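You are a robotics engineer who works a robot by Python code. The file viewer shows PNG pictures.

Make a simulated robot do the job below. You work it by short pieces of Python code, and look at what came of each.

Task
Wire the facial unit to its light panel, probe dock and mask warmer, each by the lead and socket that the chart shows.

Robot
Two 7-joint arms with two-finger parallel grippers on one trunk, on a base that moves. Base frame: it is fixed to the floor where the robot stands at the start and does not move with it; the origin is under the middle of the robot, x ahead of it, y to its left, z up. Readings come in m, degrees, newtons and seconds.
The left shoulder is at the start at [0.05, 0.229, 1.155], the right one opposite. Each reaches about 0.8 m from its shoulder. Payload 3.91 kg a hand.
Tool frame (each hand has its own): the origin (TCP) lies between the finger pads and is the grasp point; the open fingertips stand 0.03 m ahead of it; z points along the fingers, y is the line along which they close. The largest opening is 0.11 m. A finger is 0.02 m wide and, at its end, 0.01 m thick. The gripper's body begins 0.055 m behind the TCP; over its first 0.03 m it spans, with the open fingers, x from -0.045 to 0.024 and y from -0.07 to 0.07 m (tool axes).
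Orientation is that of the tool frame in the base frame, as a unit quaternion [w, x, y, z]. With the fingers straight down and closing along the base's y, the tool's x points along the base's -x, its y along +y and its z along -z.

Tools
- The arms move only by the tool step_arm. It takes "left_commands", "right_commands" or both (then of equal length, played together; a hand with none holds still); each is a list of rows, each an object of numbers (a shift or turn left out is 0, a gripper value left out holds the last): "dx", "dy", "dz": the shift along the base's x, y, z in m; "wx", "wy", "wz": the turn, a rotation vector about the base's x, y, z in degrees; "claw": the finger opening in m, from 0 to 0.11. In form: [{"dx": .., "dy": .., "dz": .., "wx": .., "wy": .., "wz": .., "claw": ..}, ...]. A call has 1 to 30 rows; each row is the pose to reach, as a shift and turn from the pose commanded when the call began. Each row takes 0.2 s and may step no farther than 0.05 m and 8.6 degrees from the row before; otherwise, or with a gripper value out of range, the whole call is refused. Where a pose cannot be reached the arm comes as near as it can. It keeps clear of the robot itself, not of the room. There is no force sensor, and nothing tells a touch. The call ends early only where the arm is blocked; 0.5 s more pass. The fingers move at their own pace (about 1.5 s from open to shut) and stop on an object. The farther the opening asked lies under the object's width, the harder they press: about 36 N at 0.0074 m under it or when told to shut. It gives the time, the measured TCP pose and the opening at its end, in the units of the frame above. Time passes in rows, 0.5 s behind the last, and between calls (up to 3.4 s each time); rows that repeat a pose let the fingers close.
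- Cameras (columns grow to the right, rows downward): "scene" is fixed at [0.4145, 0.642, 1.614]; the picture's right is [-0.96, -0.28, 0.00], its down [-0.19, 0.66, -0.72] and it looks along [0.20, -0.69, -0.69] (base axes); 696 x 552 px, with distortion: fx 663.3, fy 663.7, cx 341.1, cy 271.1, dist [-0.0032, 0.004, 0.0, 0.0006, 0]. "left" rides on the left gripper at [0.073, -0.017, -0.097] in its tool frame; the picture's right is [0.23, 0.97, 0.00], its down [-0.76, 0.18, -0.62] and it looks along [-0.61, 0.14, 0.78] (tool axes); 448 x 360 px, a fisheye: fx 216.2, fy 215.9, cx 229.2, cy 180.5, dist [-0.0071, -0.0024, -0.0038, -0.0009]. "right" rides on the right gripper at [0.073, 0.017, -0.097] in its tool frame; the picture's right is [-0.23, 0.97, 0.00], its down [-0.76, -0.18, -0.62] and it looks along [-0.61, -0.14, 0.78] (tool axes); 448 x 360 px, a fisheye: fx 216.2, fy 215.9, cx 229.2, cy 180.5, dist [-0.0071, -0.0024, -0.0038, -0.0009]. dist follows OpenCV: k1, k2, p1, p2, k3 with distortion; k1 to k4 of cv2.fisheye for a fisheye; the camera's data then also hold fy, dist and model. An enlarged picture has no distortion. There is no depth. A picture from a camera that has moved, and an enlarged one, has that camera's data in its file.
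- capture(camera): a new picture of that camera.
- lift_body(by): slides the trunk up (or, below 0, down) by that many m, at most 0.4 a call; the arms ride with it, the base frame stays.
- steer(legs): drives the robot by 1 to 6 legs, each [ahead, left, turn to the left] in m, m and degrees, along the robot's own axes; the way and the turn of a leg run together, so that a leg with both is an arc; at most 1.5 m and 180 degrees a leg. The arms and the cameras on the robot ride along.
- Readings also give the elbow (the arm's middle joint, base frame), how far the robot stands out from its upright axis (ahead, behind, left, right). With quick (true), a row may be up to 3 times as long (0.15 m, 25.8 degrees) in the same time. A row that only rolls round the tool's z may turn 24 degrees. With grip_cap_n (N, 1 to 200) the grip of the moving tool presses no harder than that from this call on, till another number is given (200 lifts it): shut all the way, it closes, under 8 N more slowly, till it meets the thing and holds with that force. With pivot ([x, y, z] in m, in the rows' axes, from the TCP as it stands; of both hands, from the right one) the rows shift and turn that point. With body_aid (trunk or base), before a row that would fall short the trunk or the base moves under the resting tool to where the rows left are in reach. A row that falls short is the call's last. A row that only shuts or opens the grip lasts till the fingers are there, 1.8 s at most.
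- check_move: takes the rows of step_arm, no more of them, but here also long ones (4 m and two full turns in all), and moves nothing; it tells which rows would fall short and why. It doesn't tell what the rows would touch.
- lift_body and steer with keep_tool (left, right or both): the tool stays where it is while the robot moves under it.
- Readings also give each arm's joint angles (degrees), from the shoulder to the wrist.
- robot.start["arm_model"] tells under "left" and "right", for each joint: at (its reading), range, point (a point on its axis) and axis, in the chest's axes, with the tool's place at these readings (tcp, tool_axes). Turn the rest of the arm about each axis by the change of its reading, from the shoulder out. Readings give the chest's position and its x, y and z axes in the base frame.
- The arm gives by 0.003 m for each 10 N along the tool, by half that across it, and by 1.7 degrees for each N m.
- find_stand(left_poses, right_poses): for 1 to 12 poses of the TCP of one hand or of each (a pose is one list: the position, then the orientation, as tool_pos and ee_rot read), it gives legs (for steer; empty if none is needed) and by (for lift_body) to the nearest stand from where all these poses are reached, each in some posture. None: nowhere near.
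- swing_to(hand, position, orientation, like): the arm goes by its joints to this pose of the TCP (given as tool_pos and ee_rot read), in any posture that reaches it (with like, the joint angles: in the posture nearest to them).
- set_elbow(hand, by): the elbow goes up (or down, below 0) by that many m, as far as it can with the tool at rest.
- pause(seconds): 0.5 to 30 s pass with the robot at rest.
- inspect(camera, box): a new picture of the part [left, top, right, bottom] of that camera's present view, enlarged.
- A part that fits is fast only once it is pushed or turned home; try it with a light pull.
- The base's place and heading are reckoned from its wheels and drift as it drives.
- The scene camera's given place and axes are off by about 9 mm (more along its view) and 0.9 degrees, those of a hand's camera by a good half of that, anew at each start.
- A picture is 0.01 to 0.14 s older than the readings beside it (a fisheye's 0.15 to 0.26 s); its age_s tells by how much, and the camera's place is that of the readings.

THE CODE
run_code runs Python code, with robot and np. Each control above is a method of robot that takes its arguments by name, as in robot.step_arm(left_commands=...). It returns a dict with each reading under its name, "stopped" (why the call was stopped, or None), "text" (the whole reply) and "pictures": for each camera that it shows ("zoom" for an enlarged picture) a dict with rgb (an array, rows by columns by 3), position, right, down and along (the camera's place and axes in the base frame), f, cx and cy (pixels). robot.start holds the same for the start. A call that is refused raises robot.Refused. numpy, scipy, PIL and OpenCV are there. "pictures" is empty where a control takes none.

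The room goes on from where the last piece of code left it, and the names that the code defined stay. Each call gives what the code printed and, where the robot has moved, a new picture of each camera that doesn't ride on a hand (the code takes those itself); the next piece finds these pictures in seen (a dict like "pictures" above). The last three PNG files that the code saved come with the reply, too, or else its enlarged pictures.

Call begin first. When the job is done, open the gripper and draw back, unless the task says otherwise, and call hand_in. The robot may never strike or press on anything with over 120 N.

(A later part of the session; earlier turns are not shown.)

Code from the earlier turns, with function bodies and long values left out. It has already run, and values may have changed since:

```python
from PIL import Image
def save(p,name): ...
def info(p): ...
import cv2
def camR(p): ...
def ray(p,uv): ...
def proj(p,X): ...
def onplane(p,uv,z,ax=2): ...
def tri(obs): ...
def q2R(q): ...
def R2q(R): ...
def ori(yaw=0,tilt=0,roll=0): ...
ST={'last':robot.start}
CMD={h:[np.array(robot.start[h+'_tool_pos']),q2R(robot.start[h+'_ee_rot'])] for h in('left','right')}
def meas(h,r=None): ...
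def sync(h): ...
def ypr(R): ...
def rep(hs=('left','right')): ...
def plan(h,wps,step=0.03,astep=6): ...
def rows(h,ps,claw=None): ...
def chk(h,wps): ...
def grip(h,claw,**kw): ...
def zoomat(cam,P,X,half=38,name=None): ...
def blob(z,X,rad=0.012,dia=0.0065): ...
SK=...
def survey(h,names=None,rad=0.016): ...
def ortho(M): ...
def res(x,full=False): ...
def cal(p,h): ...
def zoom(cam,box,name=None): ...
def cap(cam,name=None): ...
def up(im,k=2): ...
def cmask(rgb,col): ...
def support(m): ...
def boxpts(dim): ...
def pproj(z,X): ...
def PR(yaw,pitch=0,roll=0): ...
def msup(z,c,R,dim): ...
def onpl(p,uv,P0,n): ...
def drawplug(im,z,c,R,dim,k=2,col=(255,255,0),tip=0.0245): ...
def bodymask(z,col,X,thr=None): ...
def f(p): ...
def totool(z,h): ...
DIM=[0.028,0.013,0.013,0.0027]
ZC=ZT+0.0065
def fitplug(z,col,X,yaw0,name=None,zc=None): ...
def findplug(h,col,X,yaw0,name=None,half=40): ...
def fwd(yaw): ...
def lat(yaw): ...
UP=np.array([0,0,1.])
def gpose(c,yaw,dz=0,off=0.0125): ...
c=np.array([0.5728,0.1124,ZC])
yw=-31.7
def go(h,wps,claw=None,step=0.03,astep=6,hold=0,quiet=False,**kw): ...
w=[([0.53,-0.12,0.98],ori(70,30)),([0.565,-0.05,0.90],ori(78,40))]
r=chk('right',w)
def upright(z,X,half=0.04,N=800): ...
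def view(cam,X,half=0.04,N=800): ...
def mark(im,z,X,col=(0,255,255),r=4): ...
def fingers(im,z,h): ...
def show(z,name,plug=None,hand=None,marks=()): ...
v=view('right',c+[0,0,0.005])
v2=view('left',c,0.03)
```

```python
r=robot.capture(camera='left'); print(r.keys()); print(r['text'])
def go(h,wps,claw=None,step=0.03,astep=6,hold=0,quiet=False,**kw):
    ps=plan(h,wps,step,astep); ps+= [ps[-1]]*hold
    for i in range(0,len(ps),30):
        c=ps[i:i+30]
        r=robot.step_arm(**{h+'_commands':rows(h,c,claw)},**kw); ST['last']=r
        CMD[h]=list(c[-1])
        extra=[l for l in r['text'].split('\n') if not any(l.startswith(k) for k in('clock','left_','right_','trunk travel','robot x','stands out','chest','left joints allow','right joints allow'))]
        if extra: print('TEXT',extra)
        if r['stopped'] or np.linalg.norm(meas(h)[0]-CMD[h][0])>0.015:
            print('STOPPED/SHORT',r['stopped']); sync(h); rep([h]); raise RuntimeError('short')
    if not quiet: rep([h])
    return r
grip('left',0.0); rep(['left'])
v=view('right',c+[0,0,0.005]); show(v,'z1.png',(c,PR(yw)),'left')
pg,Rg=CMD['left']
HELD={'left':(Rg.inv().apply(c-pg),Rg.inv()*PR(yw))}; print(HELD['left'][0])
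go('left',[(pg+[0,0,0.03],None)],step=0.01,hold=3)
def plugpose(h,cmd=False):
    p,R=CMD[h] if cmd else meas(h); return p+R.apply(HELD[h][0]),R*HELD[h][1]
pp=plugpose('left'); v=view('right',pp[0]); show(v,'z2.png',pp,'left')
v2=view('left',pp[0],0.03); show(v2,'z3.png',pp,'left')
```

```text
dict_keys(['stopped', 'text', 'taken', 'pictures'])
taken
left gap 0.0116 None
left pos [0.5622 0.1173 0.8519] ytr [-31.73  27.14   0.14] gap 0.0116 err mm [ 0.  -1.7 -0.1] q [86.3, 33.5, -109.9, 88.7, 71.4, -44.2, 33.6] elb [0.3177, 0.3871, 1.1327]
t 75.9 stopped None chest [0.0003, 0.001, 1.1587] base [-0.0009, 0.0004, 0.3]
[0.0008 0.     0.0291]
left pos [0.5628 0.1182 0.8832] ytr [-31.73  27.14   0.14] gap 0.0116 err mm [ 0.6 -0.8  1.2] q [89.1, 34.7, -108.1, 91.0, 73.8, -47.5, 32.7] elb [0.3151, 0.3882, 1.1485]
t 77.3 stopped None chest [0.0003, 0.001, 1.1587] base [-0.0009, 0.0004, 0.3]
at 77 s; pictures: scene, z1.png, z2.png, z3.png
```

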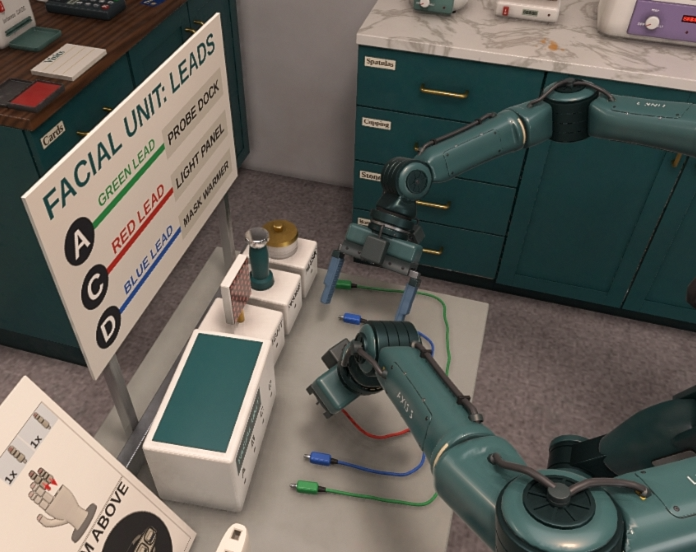

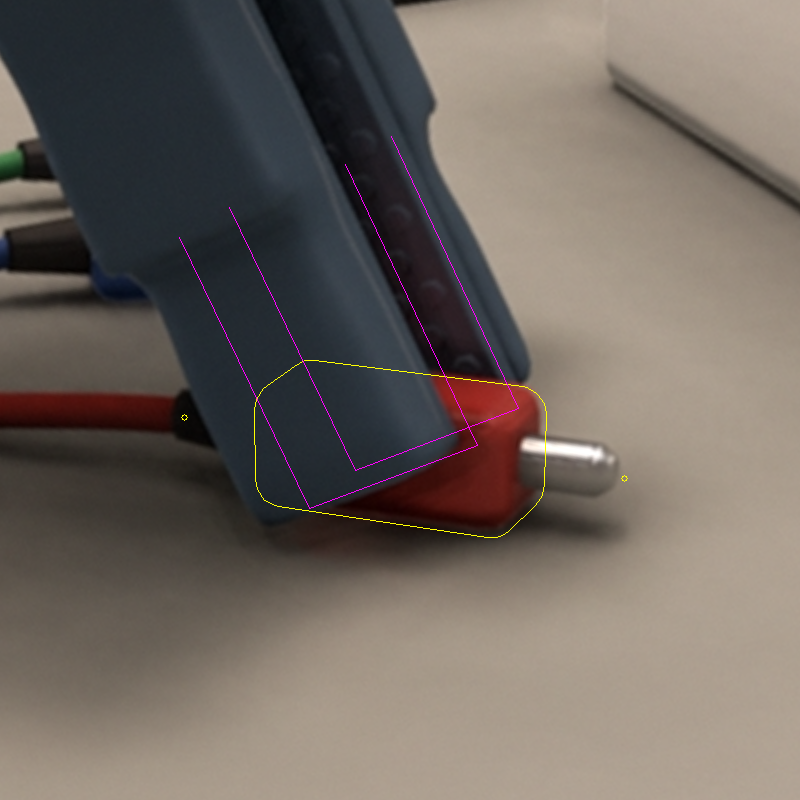

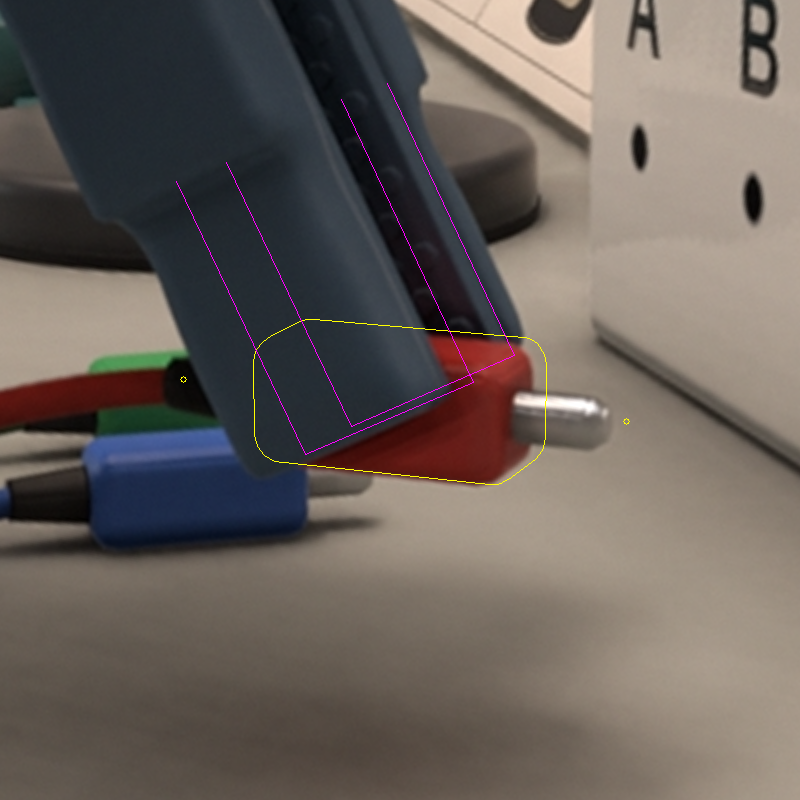

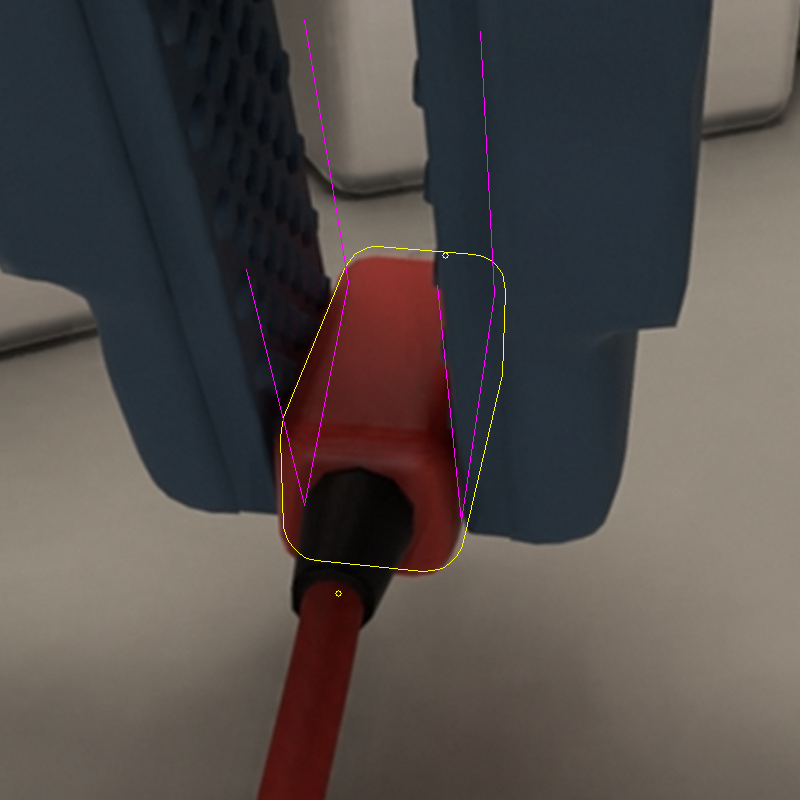

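```python
SY={'A':6.16,'B':6.16,'C':6.16,'D':6.16,'LIGHT':0,'PROBE':0,'MASK':0}
TIP=0.0237
def ipose(h,n,gap,dl=0,dz=0,dyaw=0,pitch=0):
    Rp=PR(SY[n]+dyaw,pitch); tip=SK[n]-gap*fwd(SY[n])+dl*lat(SY[n])+dz*UP
    cc=tip-Rp.apply([TIP,0,0]); R=Rp*HELD[h][1].inv(); return (cc-R.apply(HELD[h][0]),R)
go('left',[ipose('left','C',0.035,dz=0.005)],step=0.015,astep=4)
go('left',[ipose('left','C',0.010)],step=0.008,hold=4)
pp=plugpose('left'); mk=[SK[n] for n in 'ABCD']
v=view('right',SK['C']-0.015*fwd(6),0.035); show(v,'z2.png',pp,None,mk)
v2=view('left',SK['C']-0.015*fwd(6),0.035); show(v2,'z3.png',pp,None,mk); cap('left','l.png');
```

```text
left pos [0.5768 0.1679 0.8866] ytr [ 6.01 26.87 -0.02] gap 0.0116 err mm [0.9 0.8 0.2] q [89.4, 33.7, -108.3, 90.3, 62.0, -61.2, 74.0] elb [0.3181, 0.3865, 1.1505]
t 79.7 stopped None chest [0.0001, 0.0, 1.1603] base [-0.0009, 0.0004, 0.3]
left pos [0.6017 0.1696 0.8825] ytr [ 5.9  26.88  0.01] gap 0.0116 err mm [ 1.  -0.2  1.1] q [88.1, 31.2, -107.3, 83.1, 64.1, -59.4, 69.1] elb [0.3252, 0.3729, 1.1451]
t 81.4 stopped None chest [0.0001, 0.0001, 1.1603] base [-0.0009, 0.0004, 0.3]
at 81 s; pictures: scene, z2.png, z3.png, l.png
```

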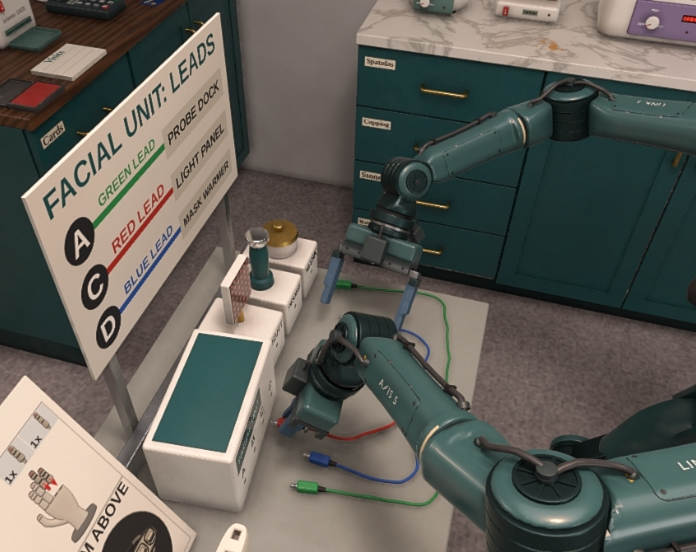

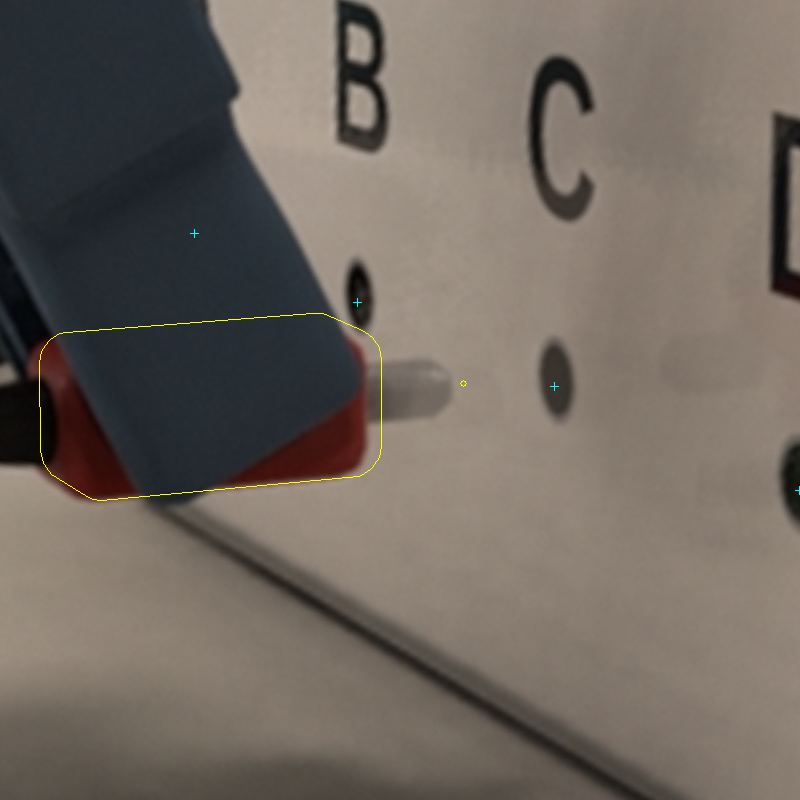

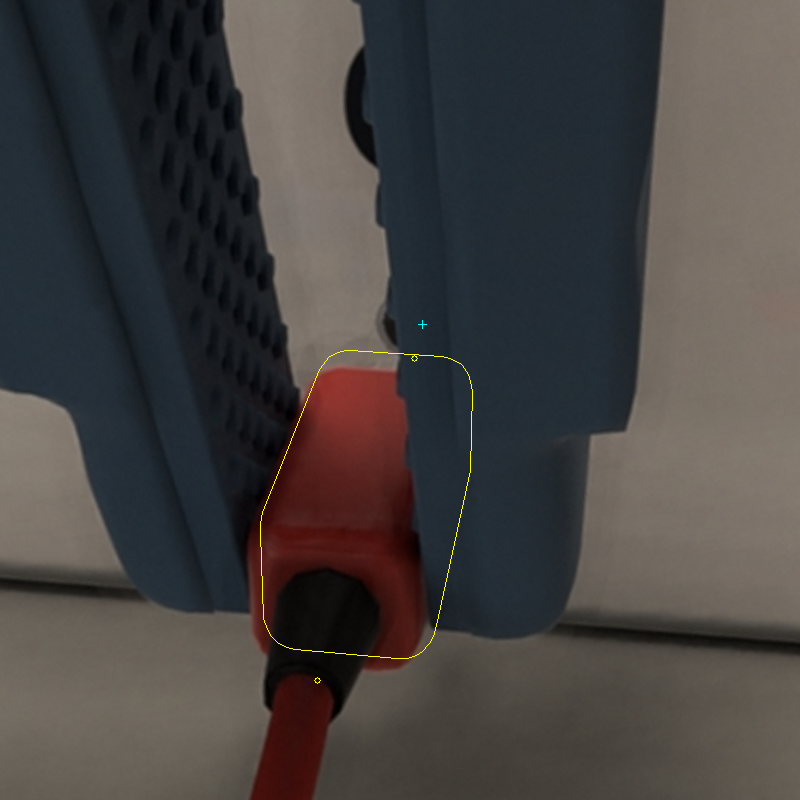

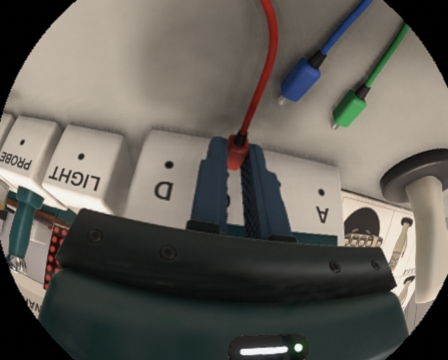

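```python
go('left',[ipose('left','C',-0.005)],step=0.002,hold=3)
pp=plugpose('left')
v=view('right',SK['C']-0.015*fwd(6),0.035); show(v,'z2.png',pp,None,mk)
```

```text
left pos [0.614  0.17   0.8819] ytr [ 5.73 26.62 -0.18] gap 0.0116 err mm [-1.6 -1.4  0.5] q [87.5, 29.6, -106.5, 78.8, 65.9, -58.7, 65.9] elb [0.3258, 0.3649, 1.1438]
t 83.7 stopped None chest [-0.0003, 0.0001, 1.1603] base [-0.0009, 0.0004, 0.3]
at 84 s; pictures: scene, z2.png
```

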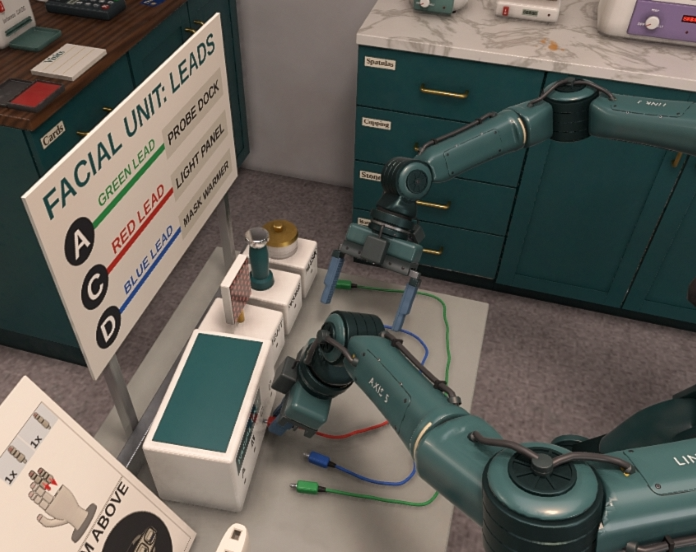

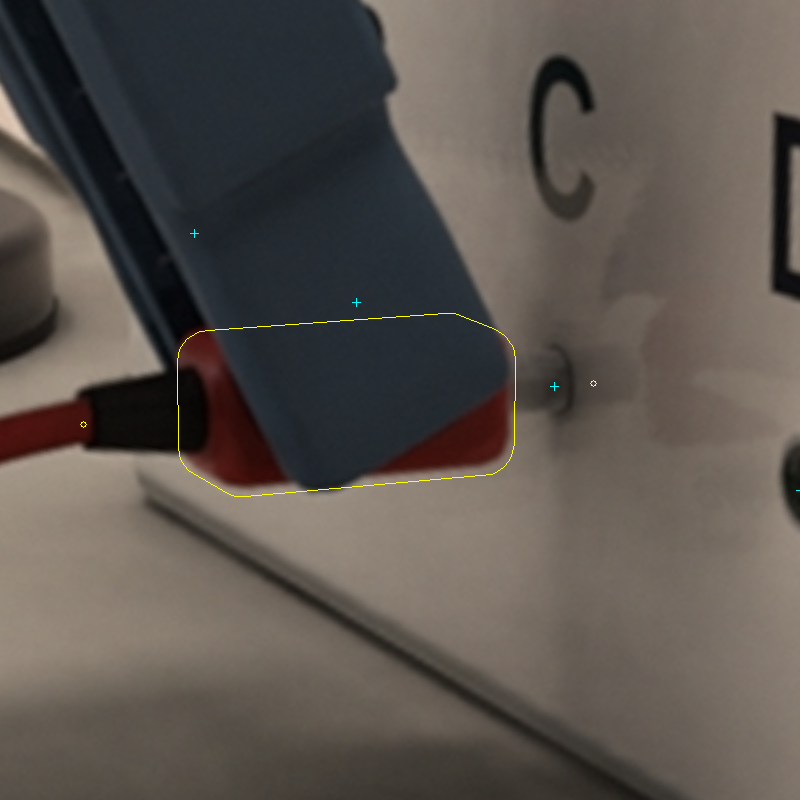

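```python
go('left',[ipose('left','C',-0.0125)],step=0.0015,hold=3)
pp=plugpose('left')
v=view('right',SK['C']-0.015*fwd(6),0.035); show(v,'z2.png',pp,None,mk)
sv=view('scene',SK['C']-0.015*fwd(6),0.05); show(sv,'z3.png')
```

```text
left pos [0.6195 0.1708 0.8818] ytr [ 5.9  26.4   0.03] gap 0.0116 err mm [-3.6 -1.4  0.4] q [87.2, 28.9, -106.1, 76.7, 66.8, -58.6, 64.2] elb [0.3303, 0.3615, 1.1404]
t 85.4 stopped None chest [0.0001, -0.001, 1.161] base [-0.0009, 0.0004, 0.3]
at 85 s; pictures: scene, z2.png, z3.png
```

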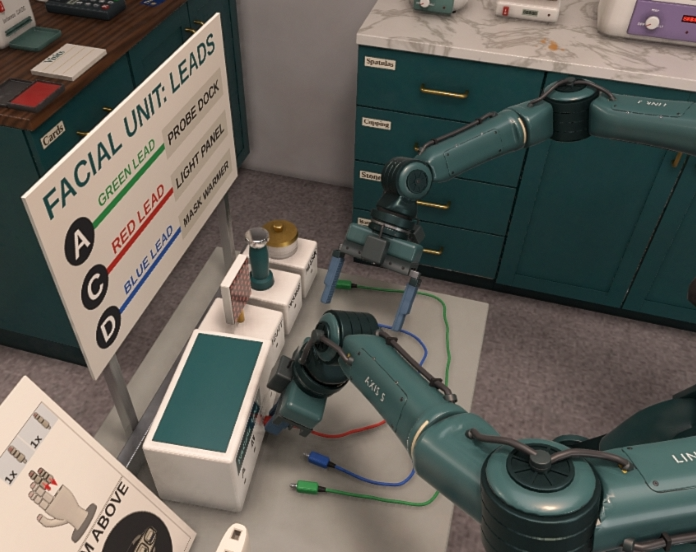

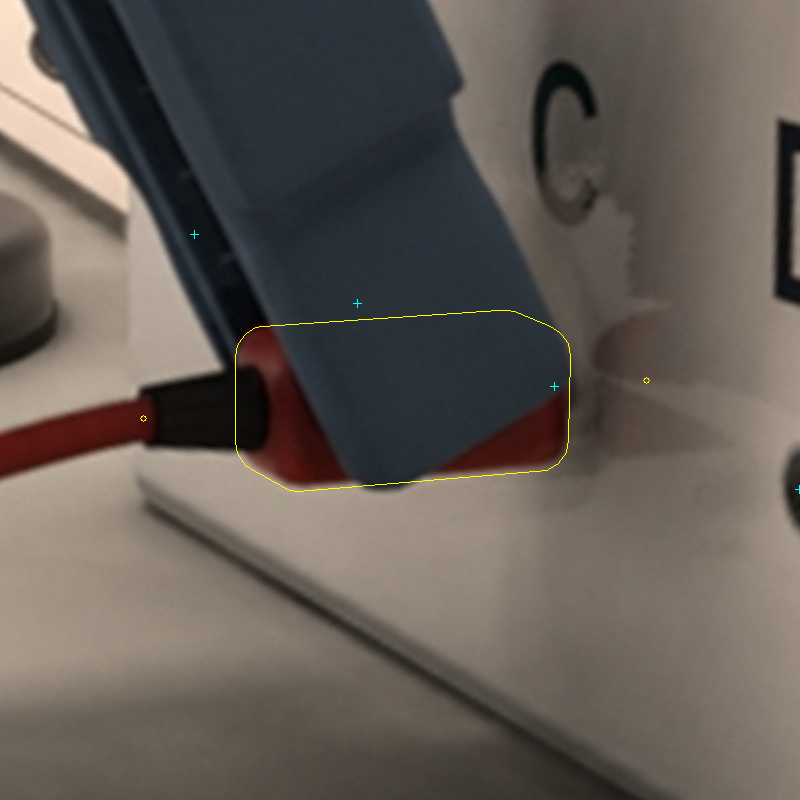

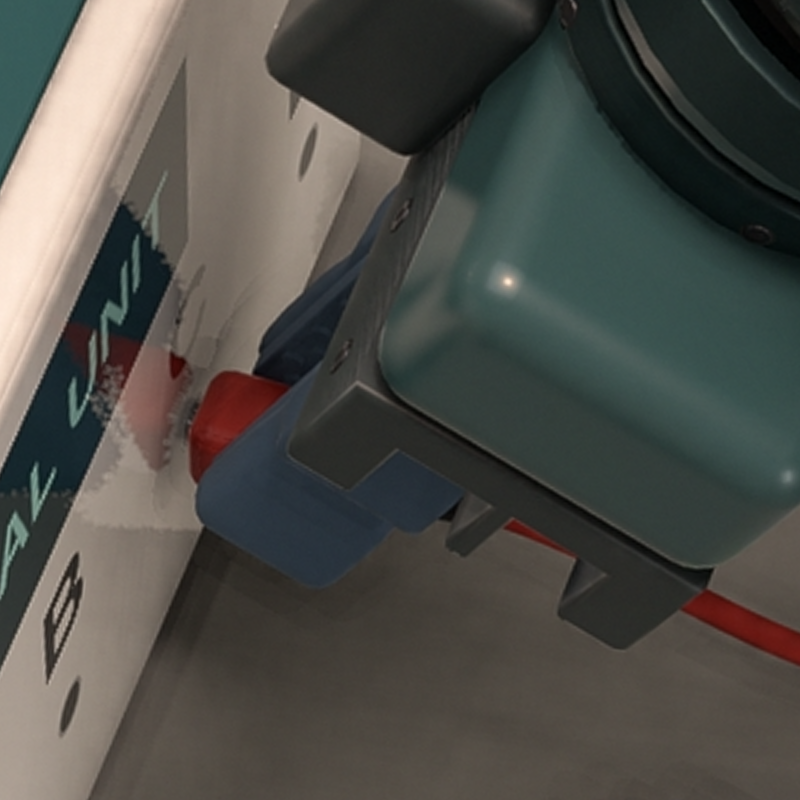

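```python
v_prev,sv_prev=v,sv
go('left',[ipose('left','C',-0.015)],step=0.001,hold=3)
pp=plugpose('left')
v=view('right',SK['C']-0.015*fwd(6),0.035); show(v,'z2.png',pp,None,mk)
sv=view('scene',SK['C']-0.015*fwd(6),0.05); show(sv,'z3.png')
```

```text
left pos [0.6216 0.1712 0.8819] ytr [ 6.03 26.41  0.12] gap 0.0116 err mm [-4.  -1.3  0.5] q [87.1, 28.6, -106.0, 76.1, 67.1, -58.7, 63.9] elb [0.3315, 0.3615, 1.1426]
t 86.7 stopped None chest [-0.0002, -0.0009, 1.161] base [-0.0009, 0.0004, 0.3]
at 87 s; pictures: scene, z2.png, z3.png
```

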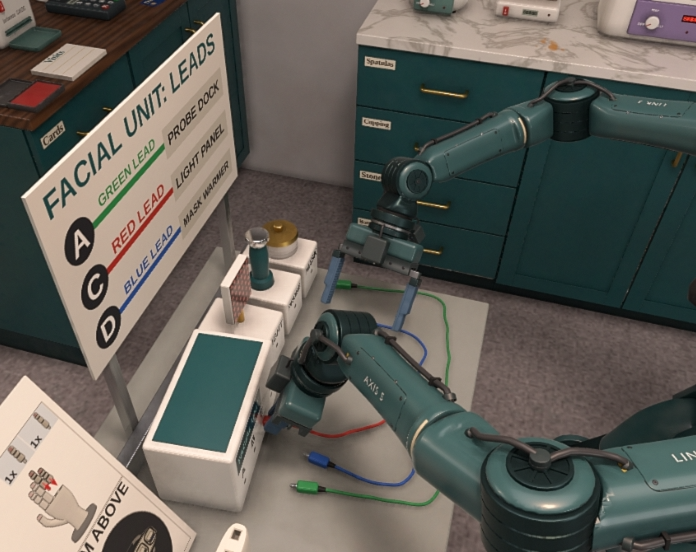

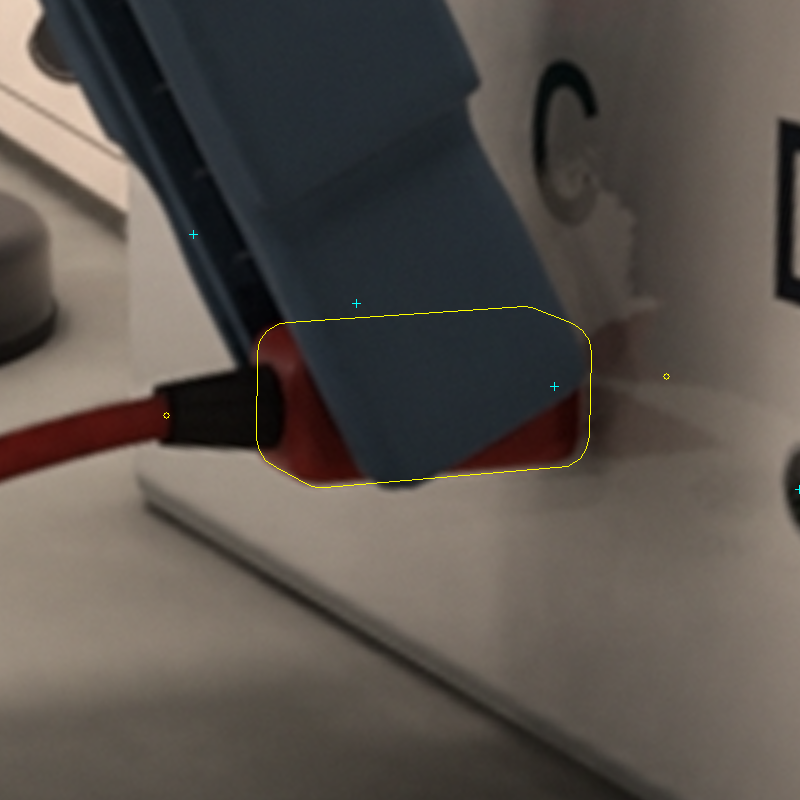

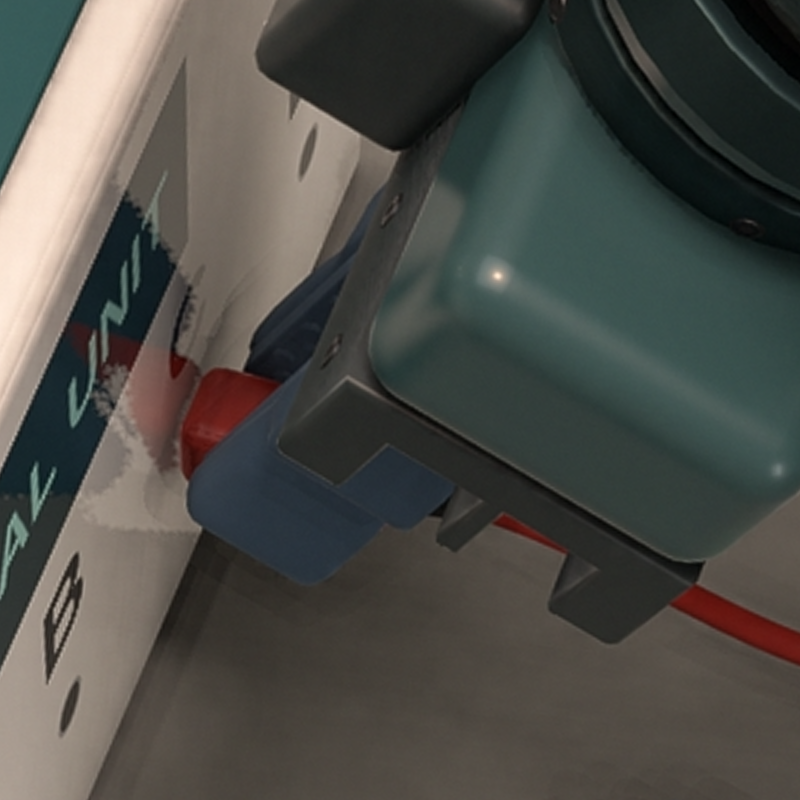

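```python
def bootx(v):
    return None
go('left',[ipose('left','C',-0.017)],step=0.001,hold=3)
pp=plugpose('left')
v=view('right',SK['C']-0.015*fwd(6),0.035); show(v,'z2.png',pp,None,mk)
sv=view('scene',SK['C']-0.015*fwd(6),0.05); show(sv,'z3.png')
```

```text
left pos [0.6217 0.1712 0.882 ] ytr [ 6.03 26.05  0.13] gap 0.0116 err mm [-5.9 -1.5  0.6] q [87.0, 28.4, -105.9, 75.6, 67.5, -58.8, 63.4] elb [0.3304, 0.3591, 1.1392]
t 87.8 stopped None chest [-0.0014, -0.0003, 1.1609] base [-0.0009, 0.0004, 0.3]
at 88 s; pictures: scene, z2.png, z3.png
```

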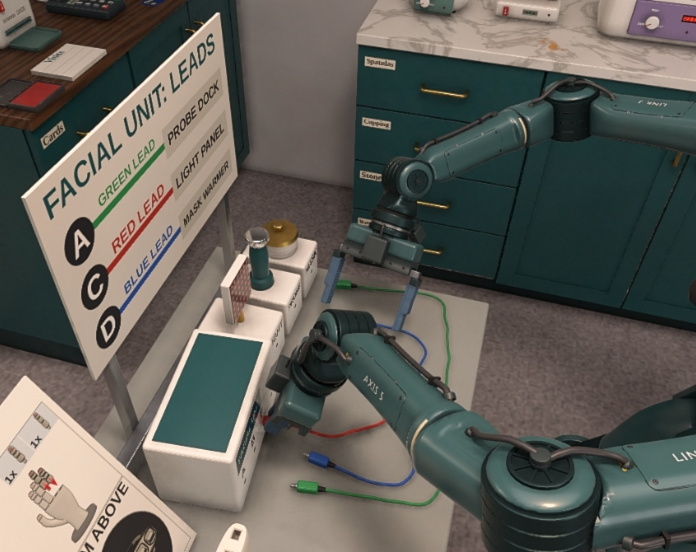

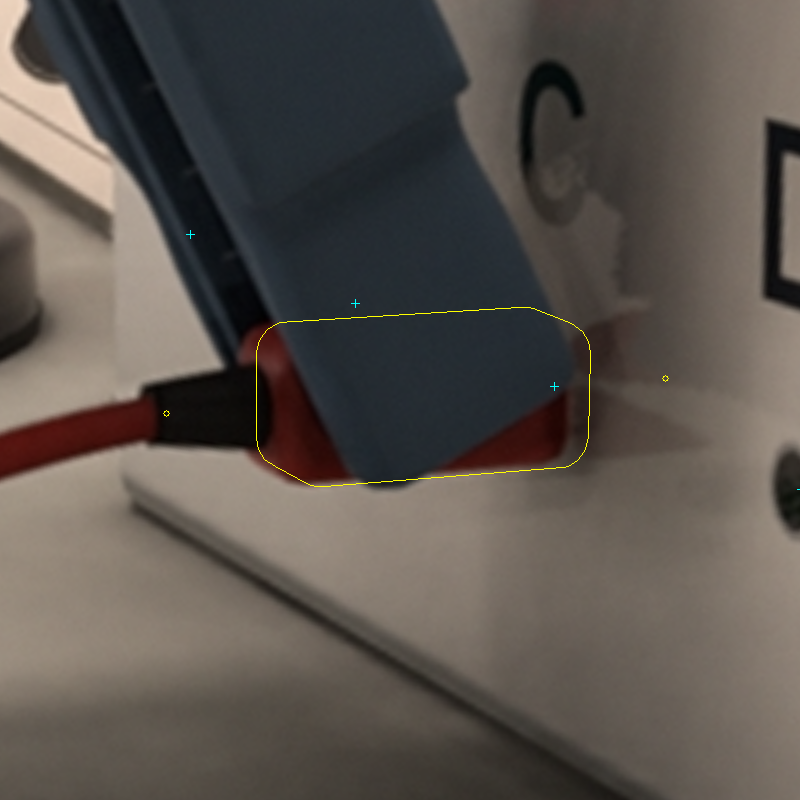

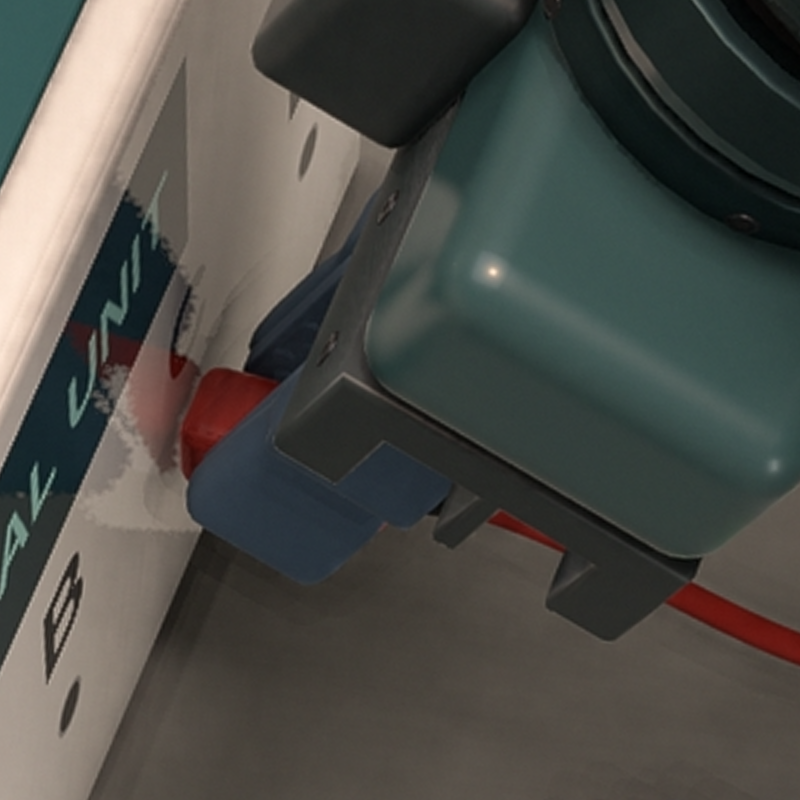

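```python
def redfront(sv,col='red'):
    m=cmask(sv['rgb'],col)>{'green':0.09,'blue':0.13,'red':0.2}[col]; return m
svh=sv
out=[sv['rgb'][300:560,100:400]]
for g in(-0.0112,-0.0095):
    go('left',[ipose('left','C',g)],step=0.0015,hold=3)
    sv=view('scene',SK['C']-0.015*fwd(6),0.05); out.append(sv['rgb'][300:560,100:400])
Image.fromarray(np.hstack(out)).save('z3.png')
v=view('right',SK['C']-0.015*fwd(6),0.035); show(v,'z2.png',plugpose('left'),None,mk)
```

```text
left pos [0.6214 0.1713 0.8816] ytr [ 5.75 26.73 -0.07] gap 0.0116 err mm [-0.4 -0.8  0.2] q [87.0, 29.0, -105.9, 76.8, 66.3, -58.5, 64.4] elb [0.331, 0.3628, 1.1406]
t 89.5 stopped None chest [0.0009, 0.0004, 1.1613] base [-0.0009, 0.0004, 0.3]
left pos [0.6213 0.1712 0.8815] ytr [ 5.9  26.99  0.  ] gap 0.0116 err mm [ 1.2 -0.7  0.1] q [87.0, 29.1, -106.0, 77.2, 65.7, -58.5, 65.0] elb [0.3287, 0.3626, 1.1418]
t 90.6 stopped None chest [0.0014, 0.0004, 1.1613] base [-0.0009, 0.0004, 0.3]
at 91 s; pictures: scene, z3.png, z2.png
```

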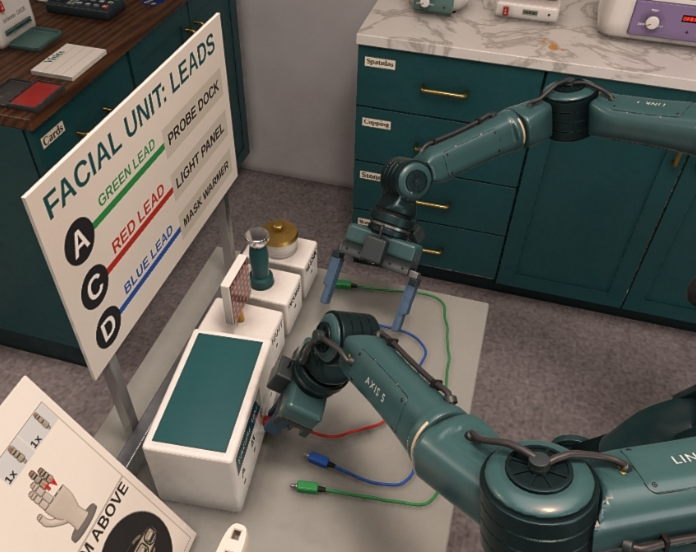

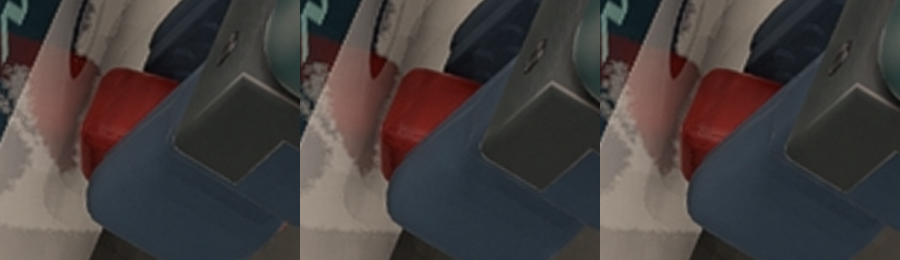

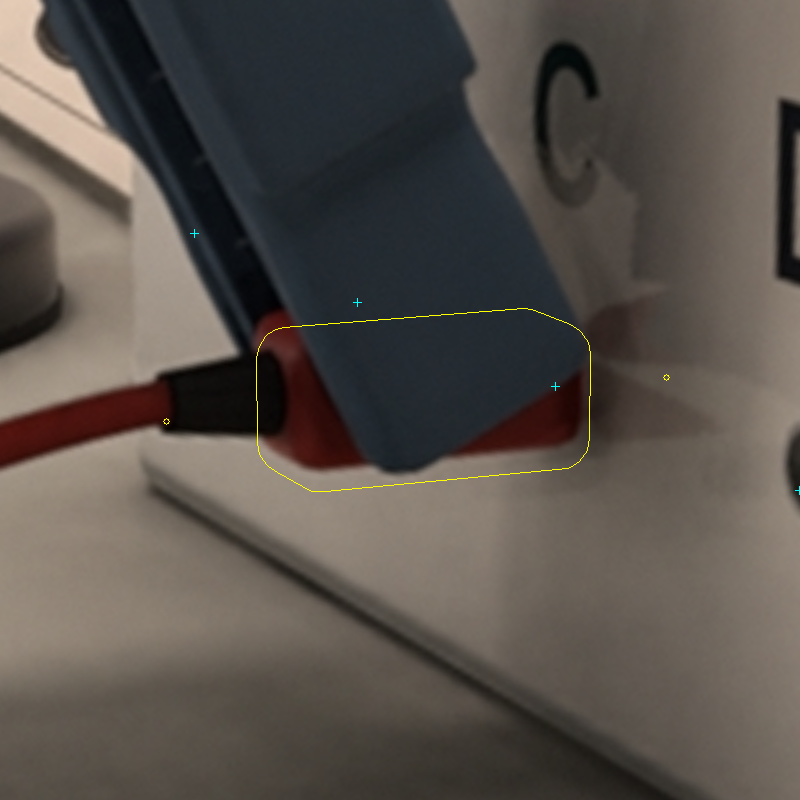

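```python
def release(h,n,g0=-0.0115,push=-0.015,claw=0.026):
    go(h,[ipose(h,n,push)],step=0.0015,hold=1,quiet=True)
    go(h,[ipose(h,n,g0)],step=0.0015,hold=1,quiet=True)
    grip(h,claw)
    p,R=CMD[h]
    go(h,[(p+0.018*UP-0.004*fwd(SY[n]),None),(p+0.05*UP-0.04*fwd(SY[n]),None)],step=0.01,hold=2)
release('left','C')
v=view('right',SK['C']-0.015*fwd(6),0.035); show(v,'z2.png',(SK['C']-0.014*fwd(6.16),PR(6.16)),None,mk)
sv=view('scene',SK['C']-0.015*fwd(6),0.05); show(sv,'z3.png')
cap('left','l.png');
```

```text
left gap 0.0258 None
left pos [0.5821 0.1681 0.932 ] ytr [ 6.25 27.1   0.03] gap 0.0258 err mm [-0.2  0.3  0.6] q [92.3, 34.4, -104.6, 90.8, 65.7, -65.7, 70.7] elb [0.3159, 0.3877, 1.1705]
t 95.2 stopped None chest [-0.0002, 0.0003, 1.1641] base [-0.0009, 0.0004, 0.3]
at 95 s; pictures: scene, z2.png, z3.png, l.png
```

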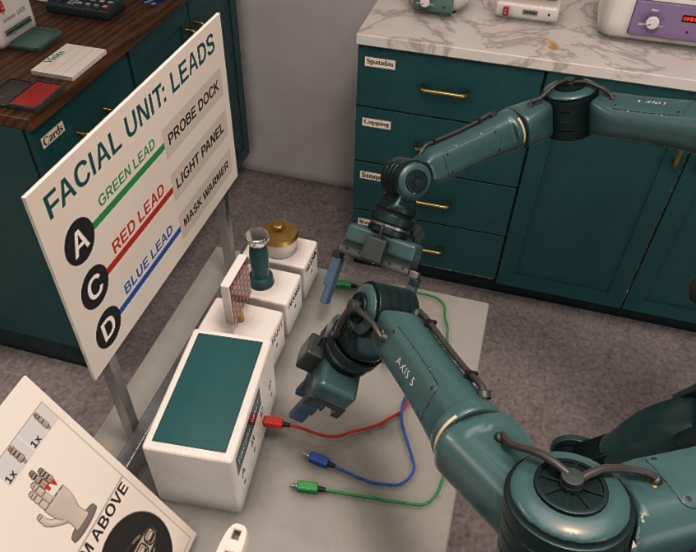

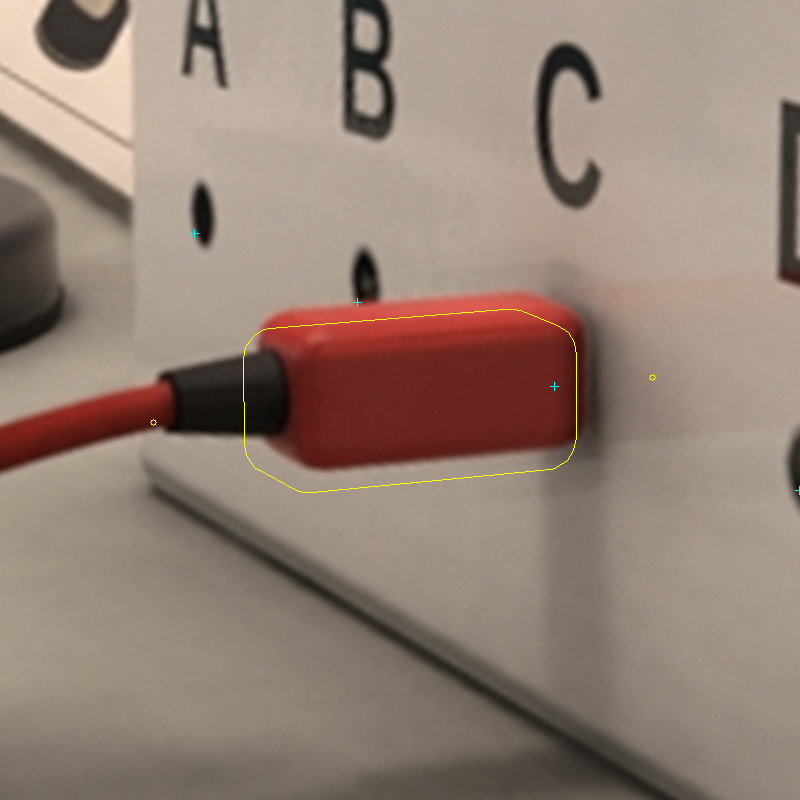

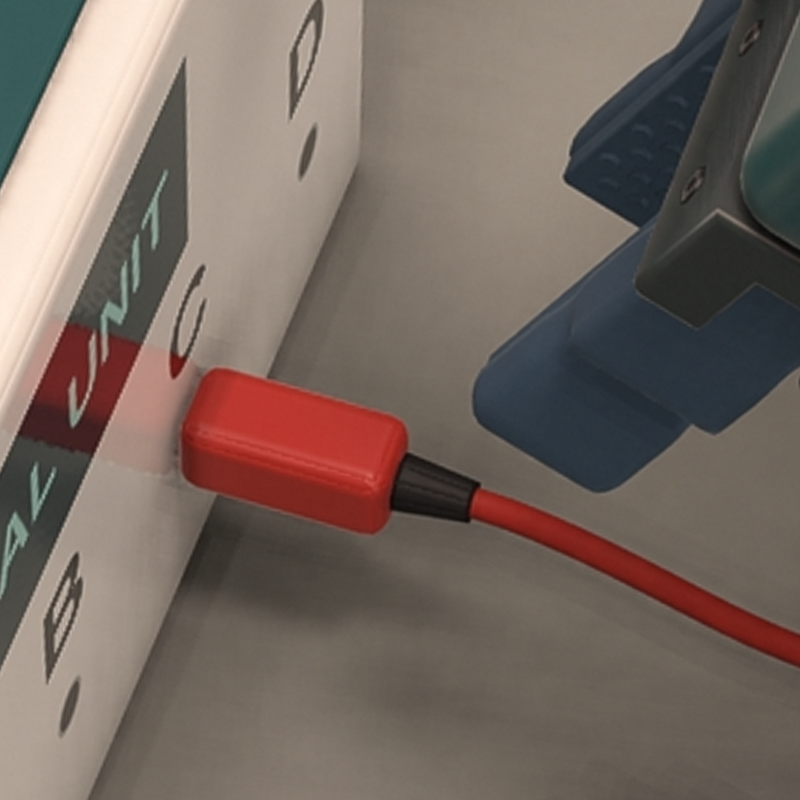

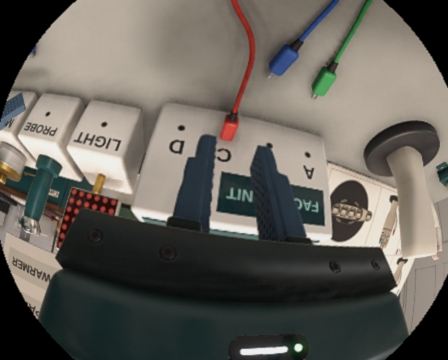

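```python
def topview(P,name,z=0.823,x0=0.34,x1=0.72,y0=-0.25,y1=0.35,ppm=1500):
    xs=np.arange(x1,x0,-1/ppm); ys=np.arange(y1,y0,-1/ppm); X,Y=np.meshgrid(xs,ys,indexing='ij')
    u=proj(P,np.c_[X.ravel(),Y.ravel(),np.full(X.size,z)]).reshape(*X.shape,2).astype(np.float32)
    im=cv2.remap(P['rgb'],u[...,0],u[...,1],cv2.INTER_CUBIC)
    for xx in np.arange(np.ceil(x0*20)/20,x1,0.05):
        r_=int((x1-xx)*ppm); cv2.putText(im,'%.2f'%xx,(0,r_),0,0.4,(255,255,0),1)
        for yy in np.arange(np.ceil(y0*20)/20,y1,0.05): cv2.drawMarker(im,(int((y1-yy)*ppm),r_),(255,255,0),cv2.MARKER_CROSS,5,1)
    for yy in np.arange(np.ceil(y0*20)/20,y1,0.05): cv2.putText(im,'%.2f'%yy,(int((y1-yy)*ppm)-12,im.shape[0]-4),0,0.4,(255,255,0),1)
    Image.fromarray(im).save(name)
go('right',[([0.575,-0.16,0.92],ori(78,40))],quiet=True)
go('left',[([0.58,0.10,0.99],ori(0,10)),([0.59,0.04,0.99],ori(0,0))],hold=2)
P=cap('left','l.png'); topview(P,'top.png')
```

```text
left pos [0.5906 0.0401 0.9892] ytr [-0.11  0.   -0.23] gap 0.0258 err mm [ 0.6  0.1 -0.8] q [94.2, 4.4, -95.0, 48.3, 96.4, -89.2, 43.5] elb [0.3597, 0.232, 1.1807]
t 98.4 stopped None chest [-0.0006, -0.0004, 1.1619] base [-0.0009, 0.0004, 0.3]
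at 98 s; pictures: scene, l.png, top.png
```

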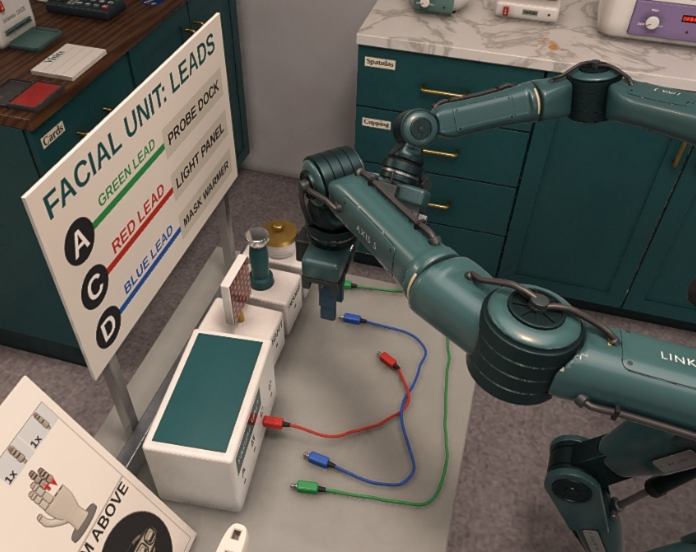

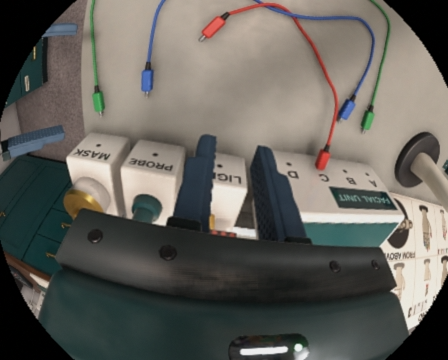

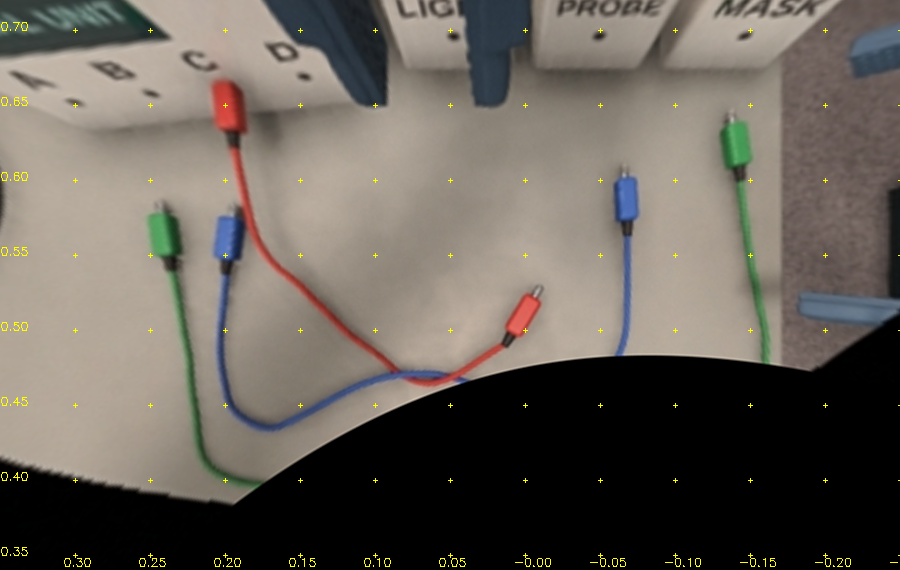

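```python
sv=view('scene',[0.47,0.055,0.825],0.07); show(sv,'z3.png')
go('left',[([0.50,0.05,0.93],ori(0,0))],hold=2)
P=cap('left','l.png'); v=view('left',[0.47,0.055,0.825],0.06); show(v,'z2.png')
```

```text
left pos [0.4999 0.0507 0.9297] ytr [-0.11  0.11 -0.23] gap 0.0258 err mm [-0.1  0.7 -0.3] q [93.3, 18.3, -101.1, 82.6, 94.4, -80.2, 63.4] elb [0.3504, 0.3086, 1.1694]
t 99.7 stopped None chest [-0.0, 0.0001, 1.1553] base [-0.0009, 0.0004, 0.3]
at 100 s; pictures: scene, z3.png, l.png, z2.png
```

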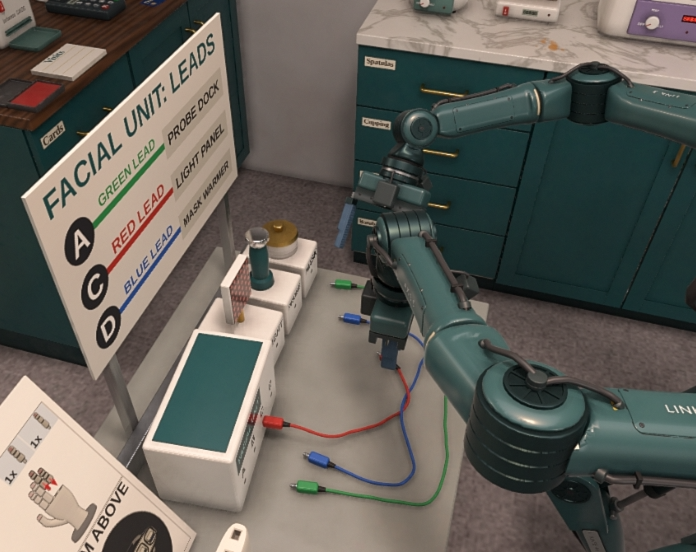

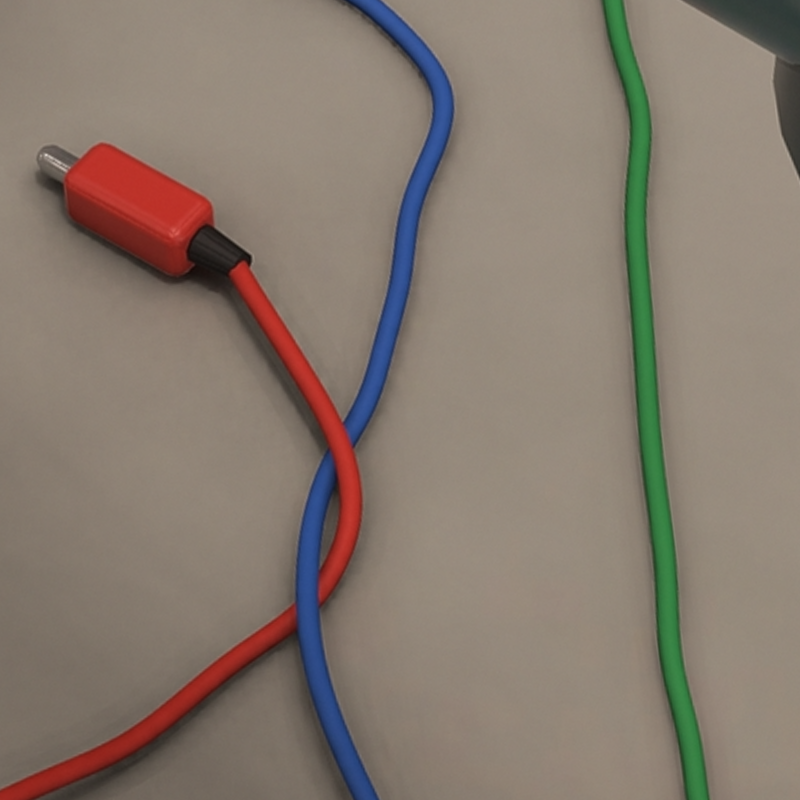

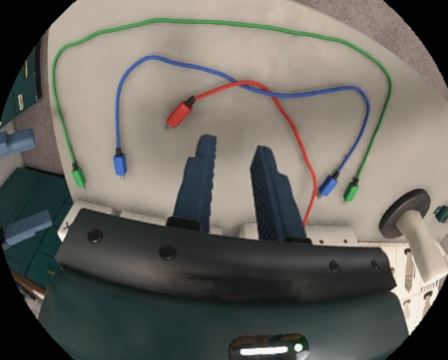

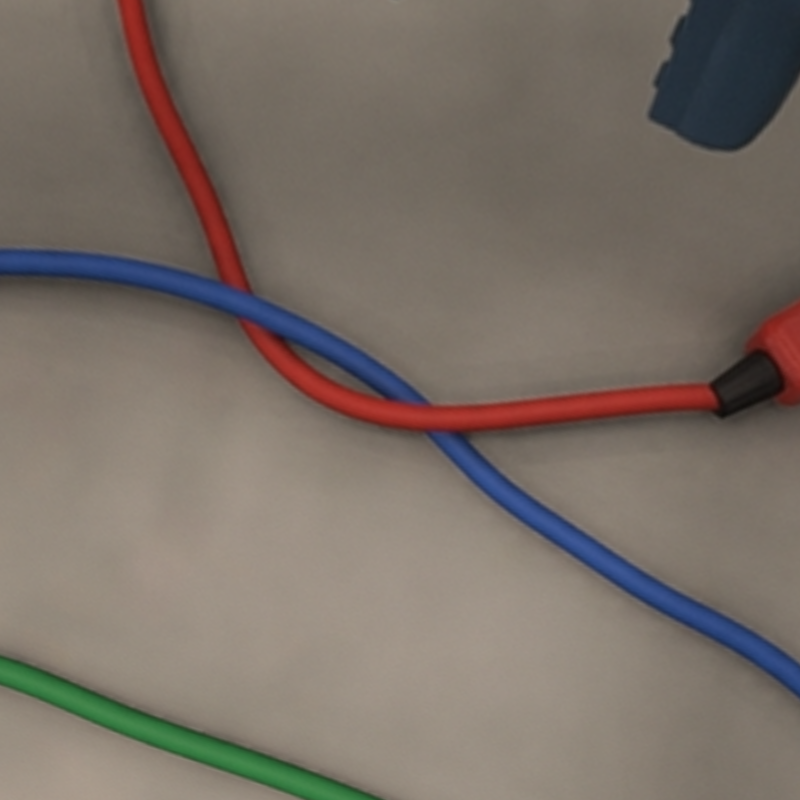

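```python
c,yw=findplug('left','blue',[0.558,0.195,ZC],-8)
go('left',[([0.53,0.15,0.93],ori(-5,20)),gpose(c,yw,0.045)],claw=0.025,hold=3)
c,yw=findplug('left','blue',c,yw,'z1.png'); cap('left','l.png')
go('right',[([0.565,-0.04,0.90],ori(78,40))],hold=2,quiet=True)
```

```text
blue c [0.5621 0.1946 0.8257] yaw -5.4 rms 1.13
left pos [0.5497 0.1955 0.8997] ytr [-5.42 26.85 -0.  ] gap 0.0258 err mm [ 0.  -0.2  2.7] q [92.3, 43.9, -108.3, 100.0, 64.4, -57.9, 60.7] elb [0.2876, 0.4323, 1.1554]
t 101.5 stopped None chest [-0.0, -0.0004, 1.1512] base [-0.0009, 0.0004, 0.3]
blue c [0.5604 0.1937 0.8257] yaw -6.3 rms 1.72
at 103 s; pictures: scene, z1.png, l.png
```

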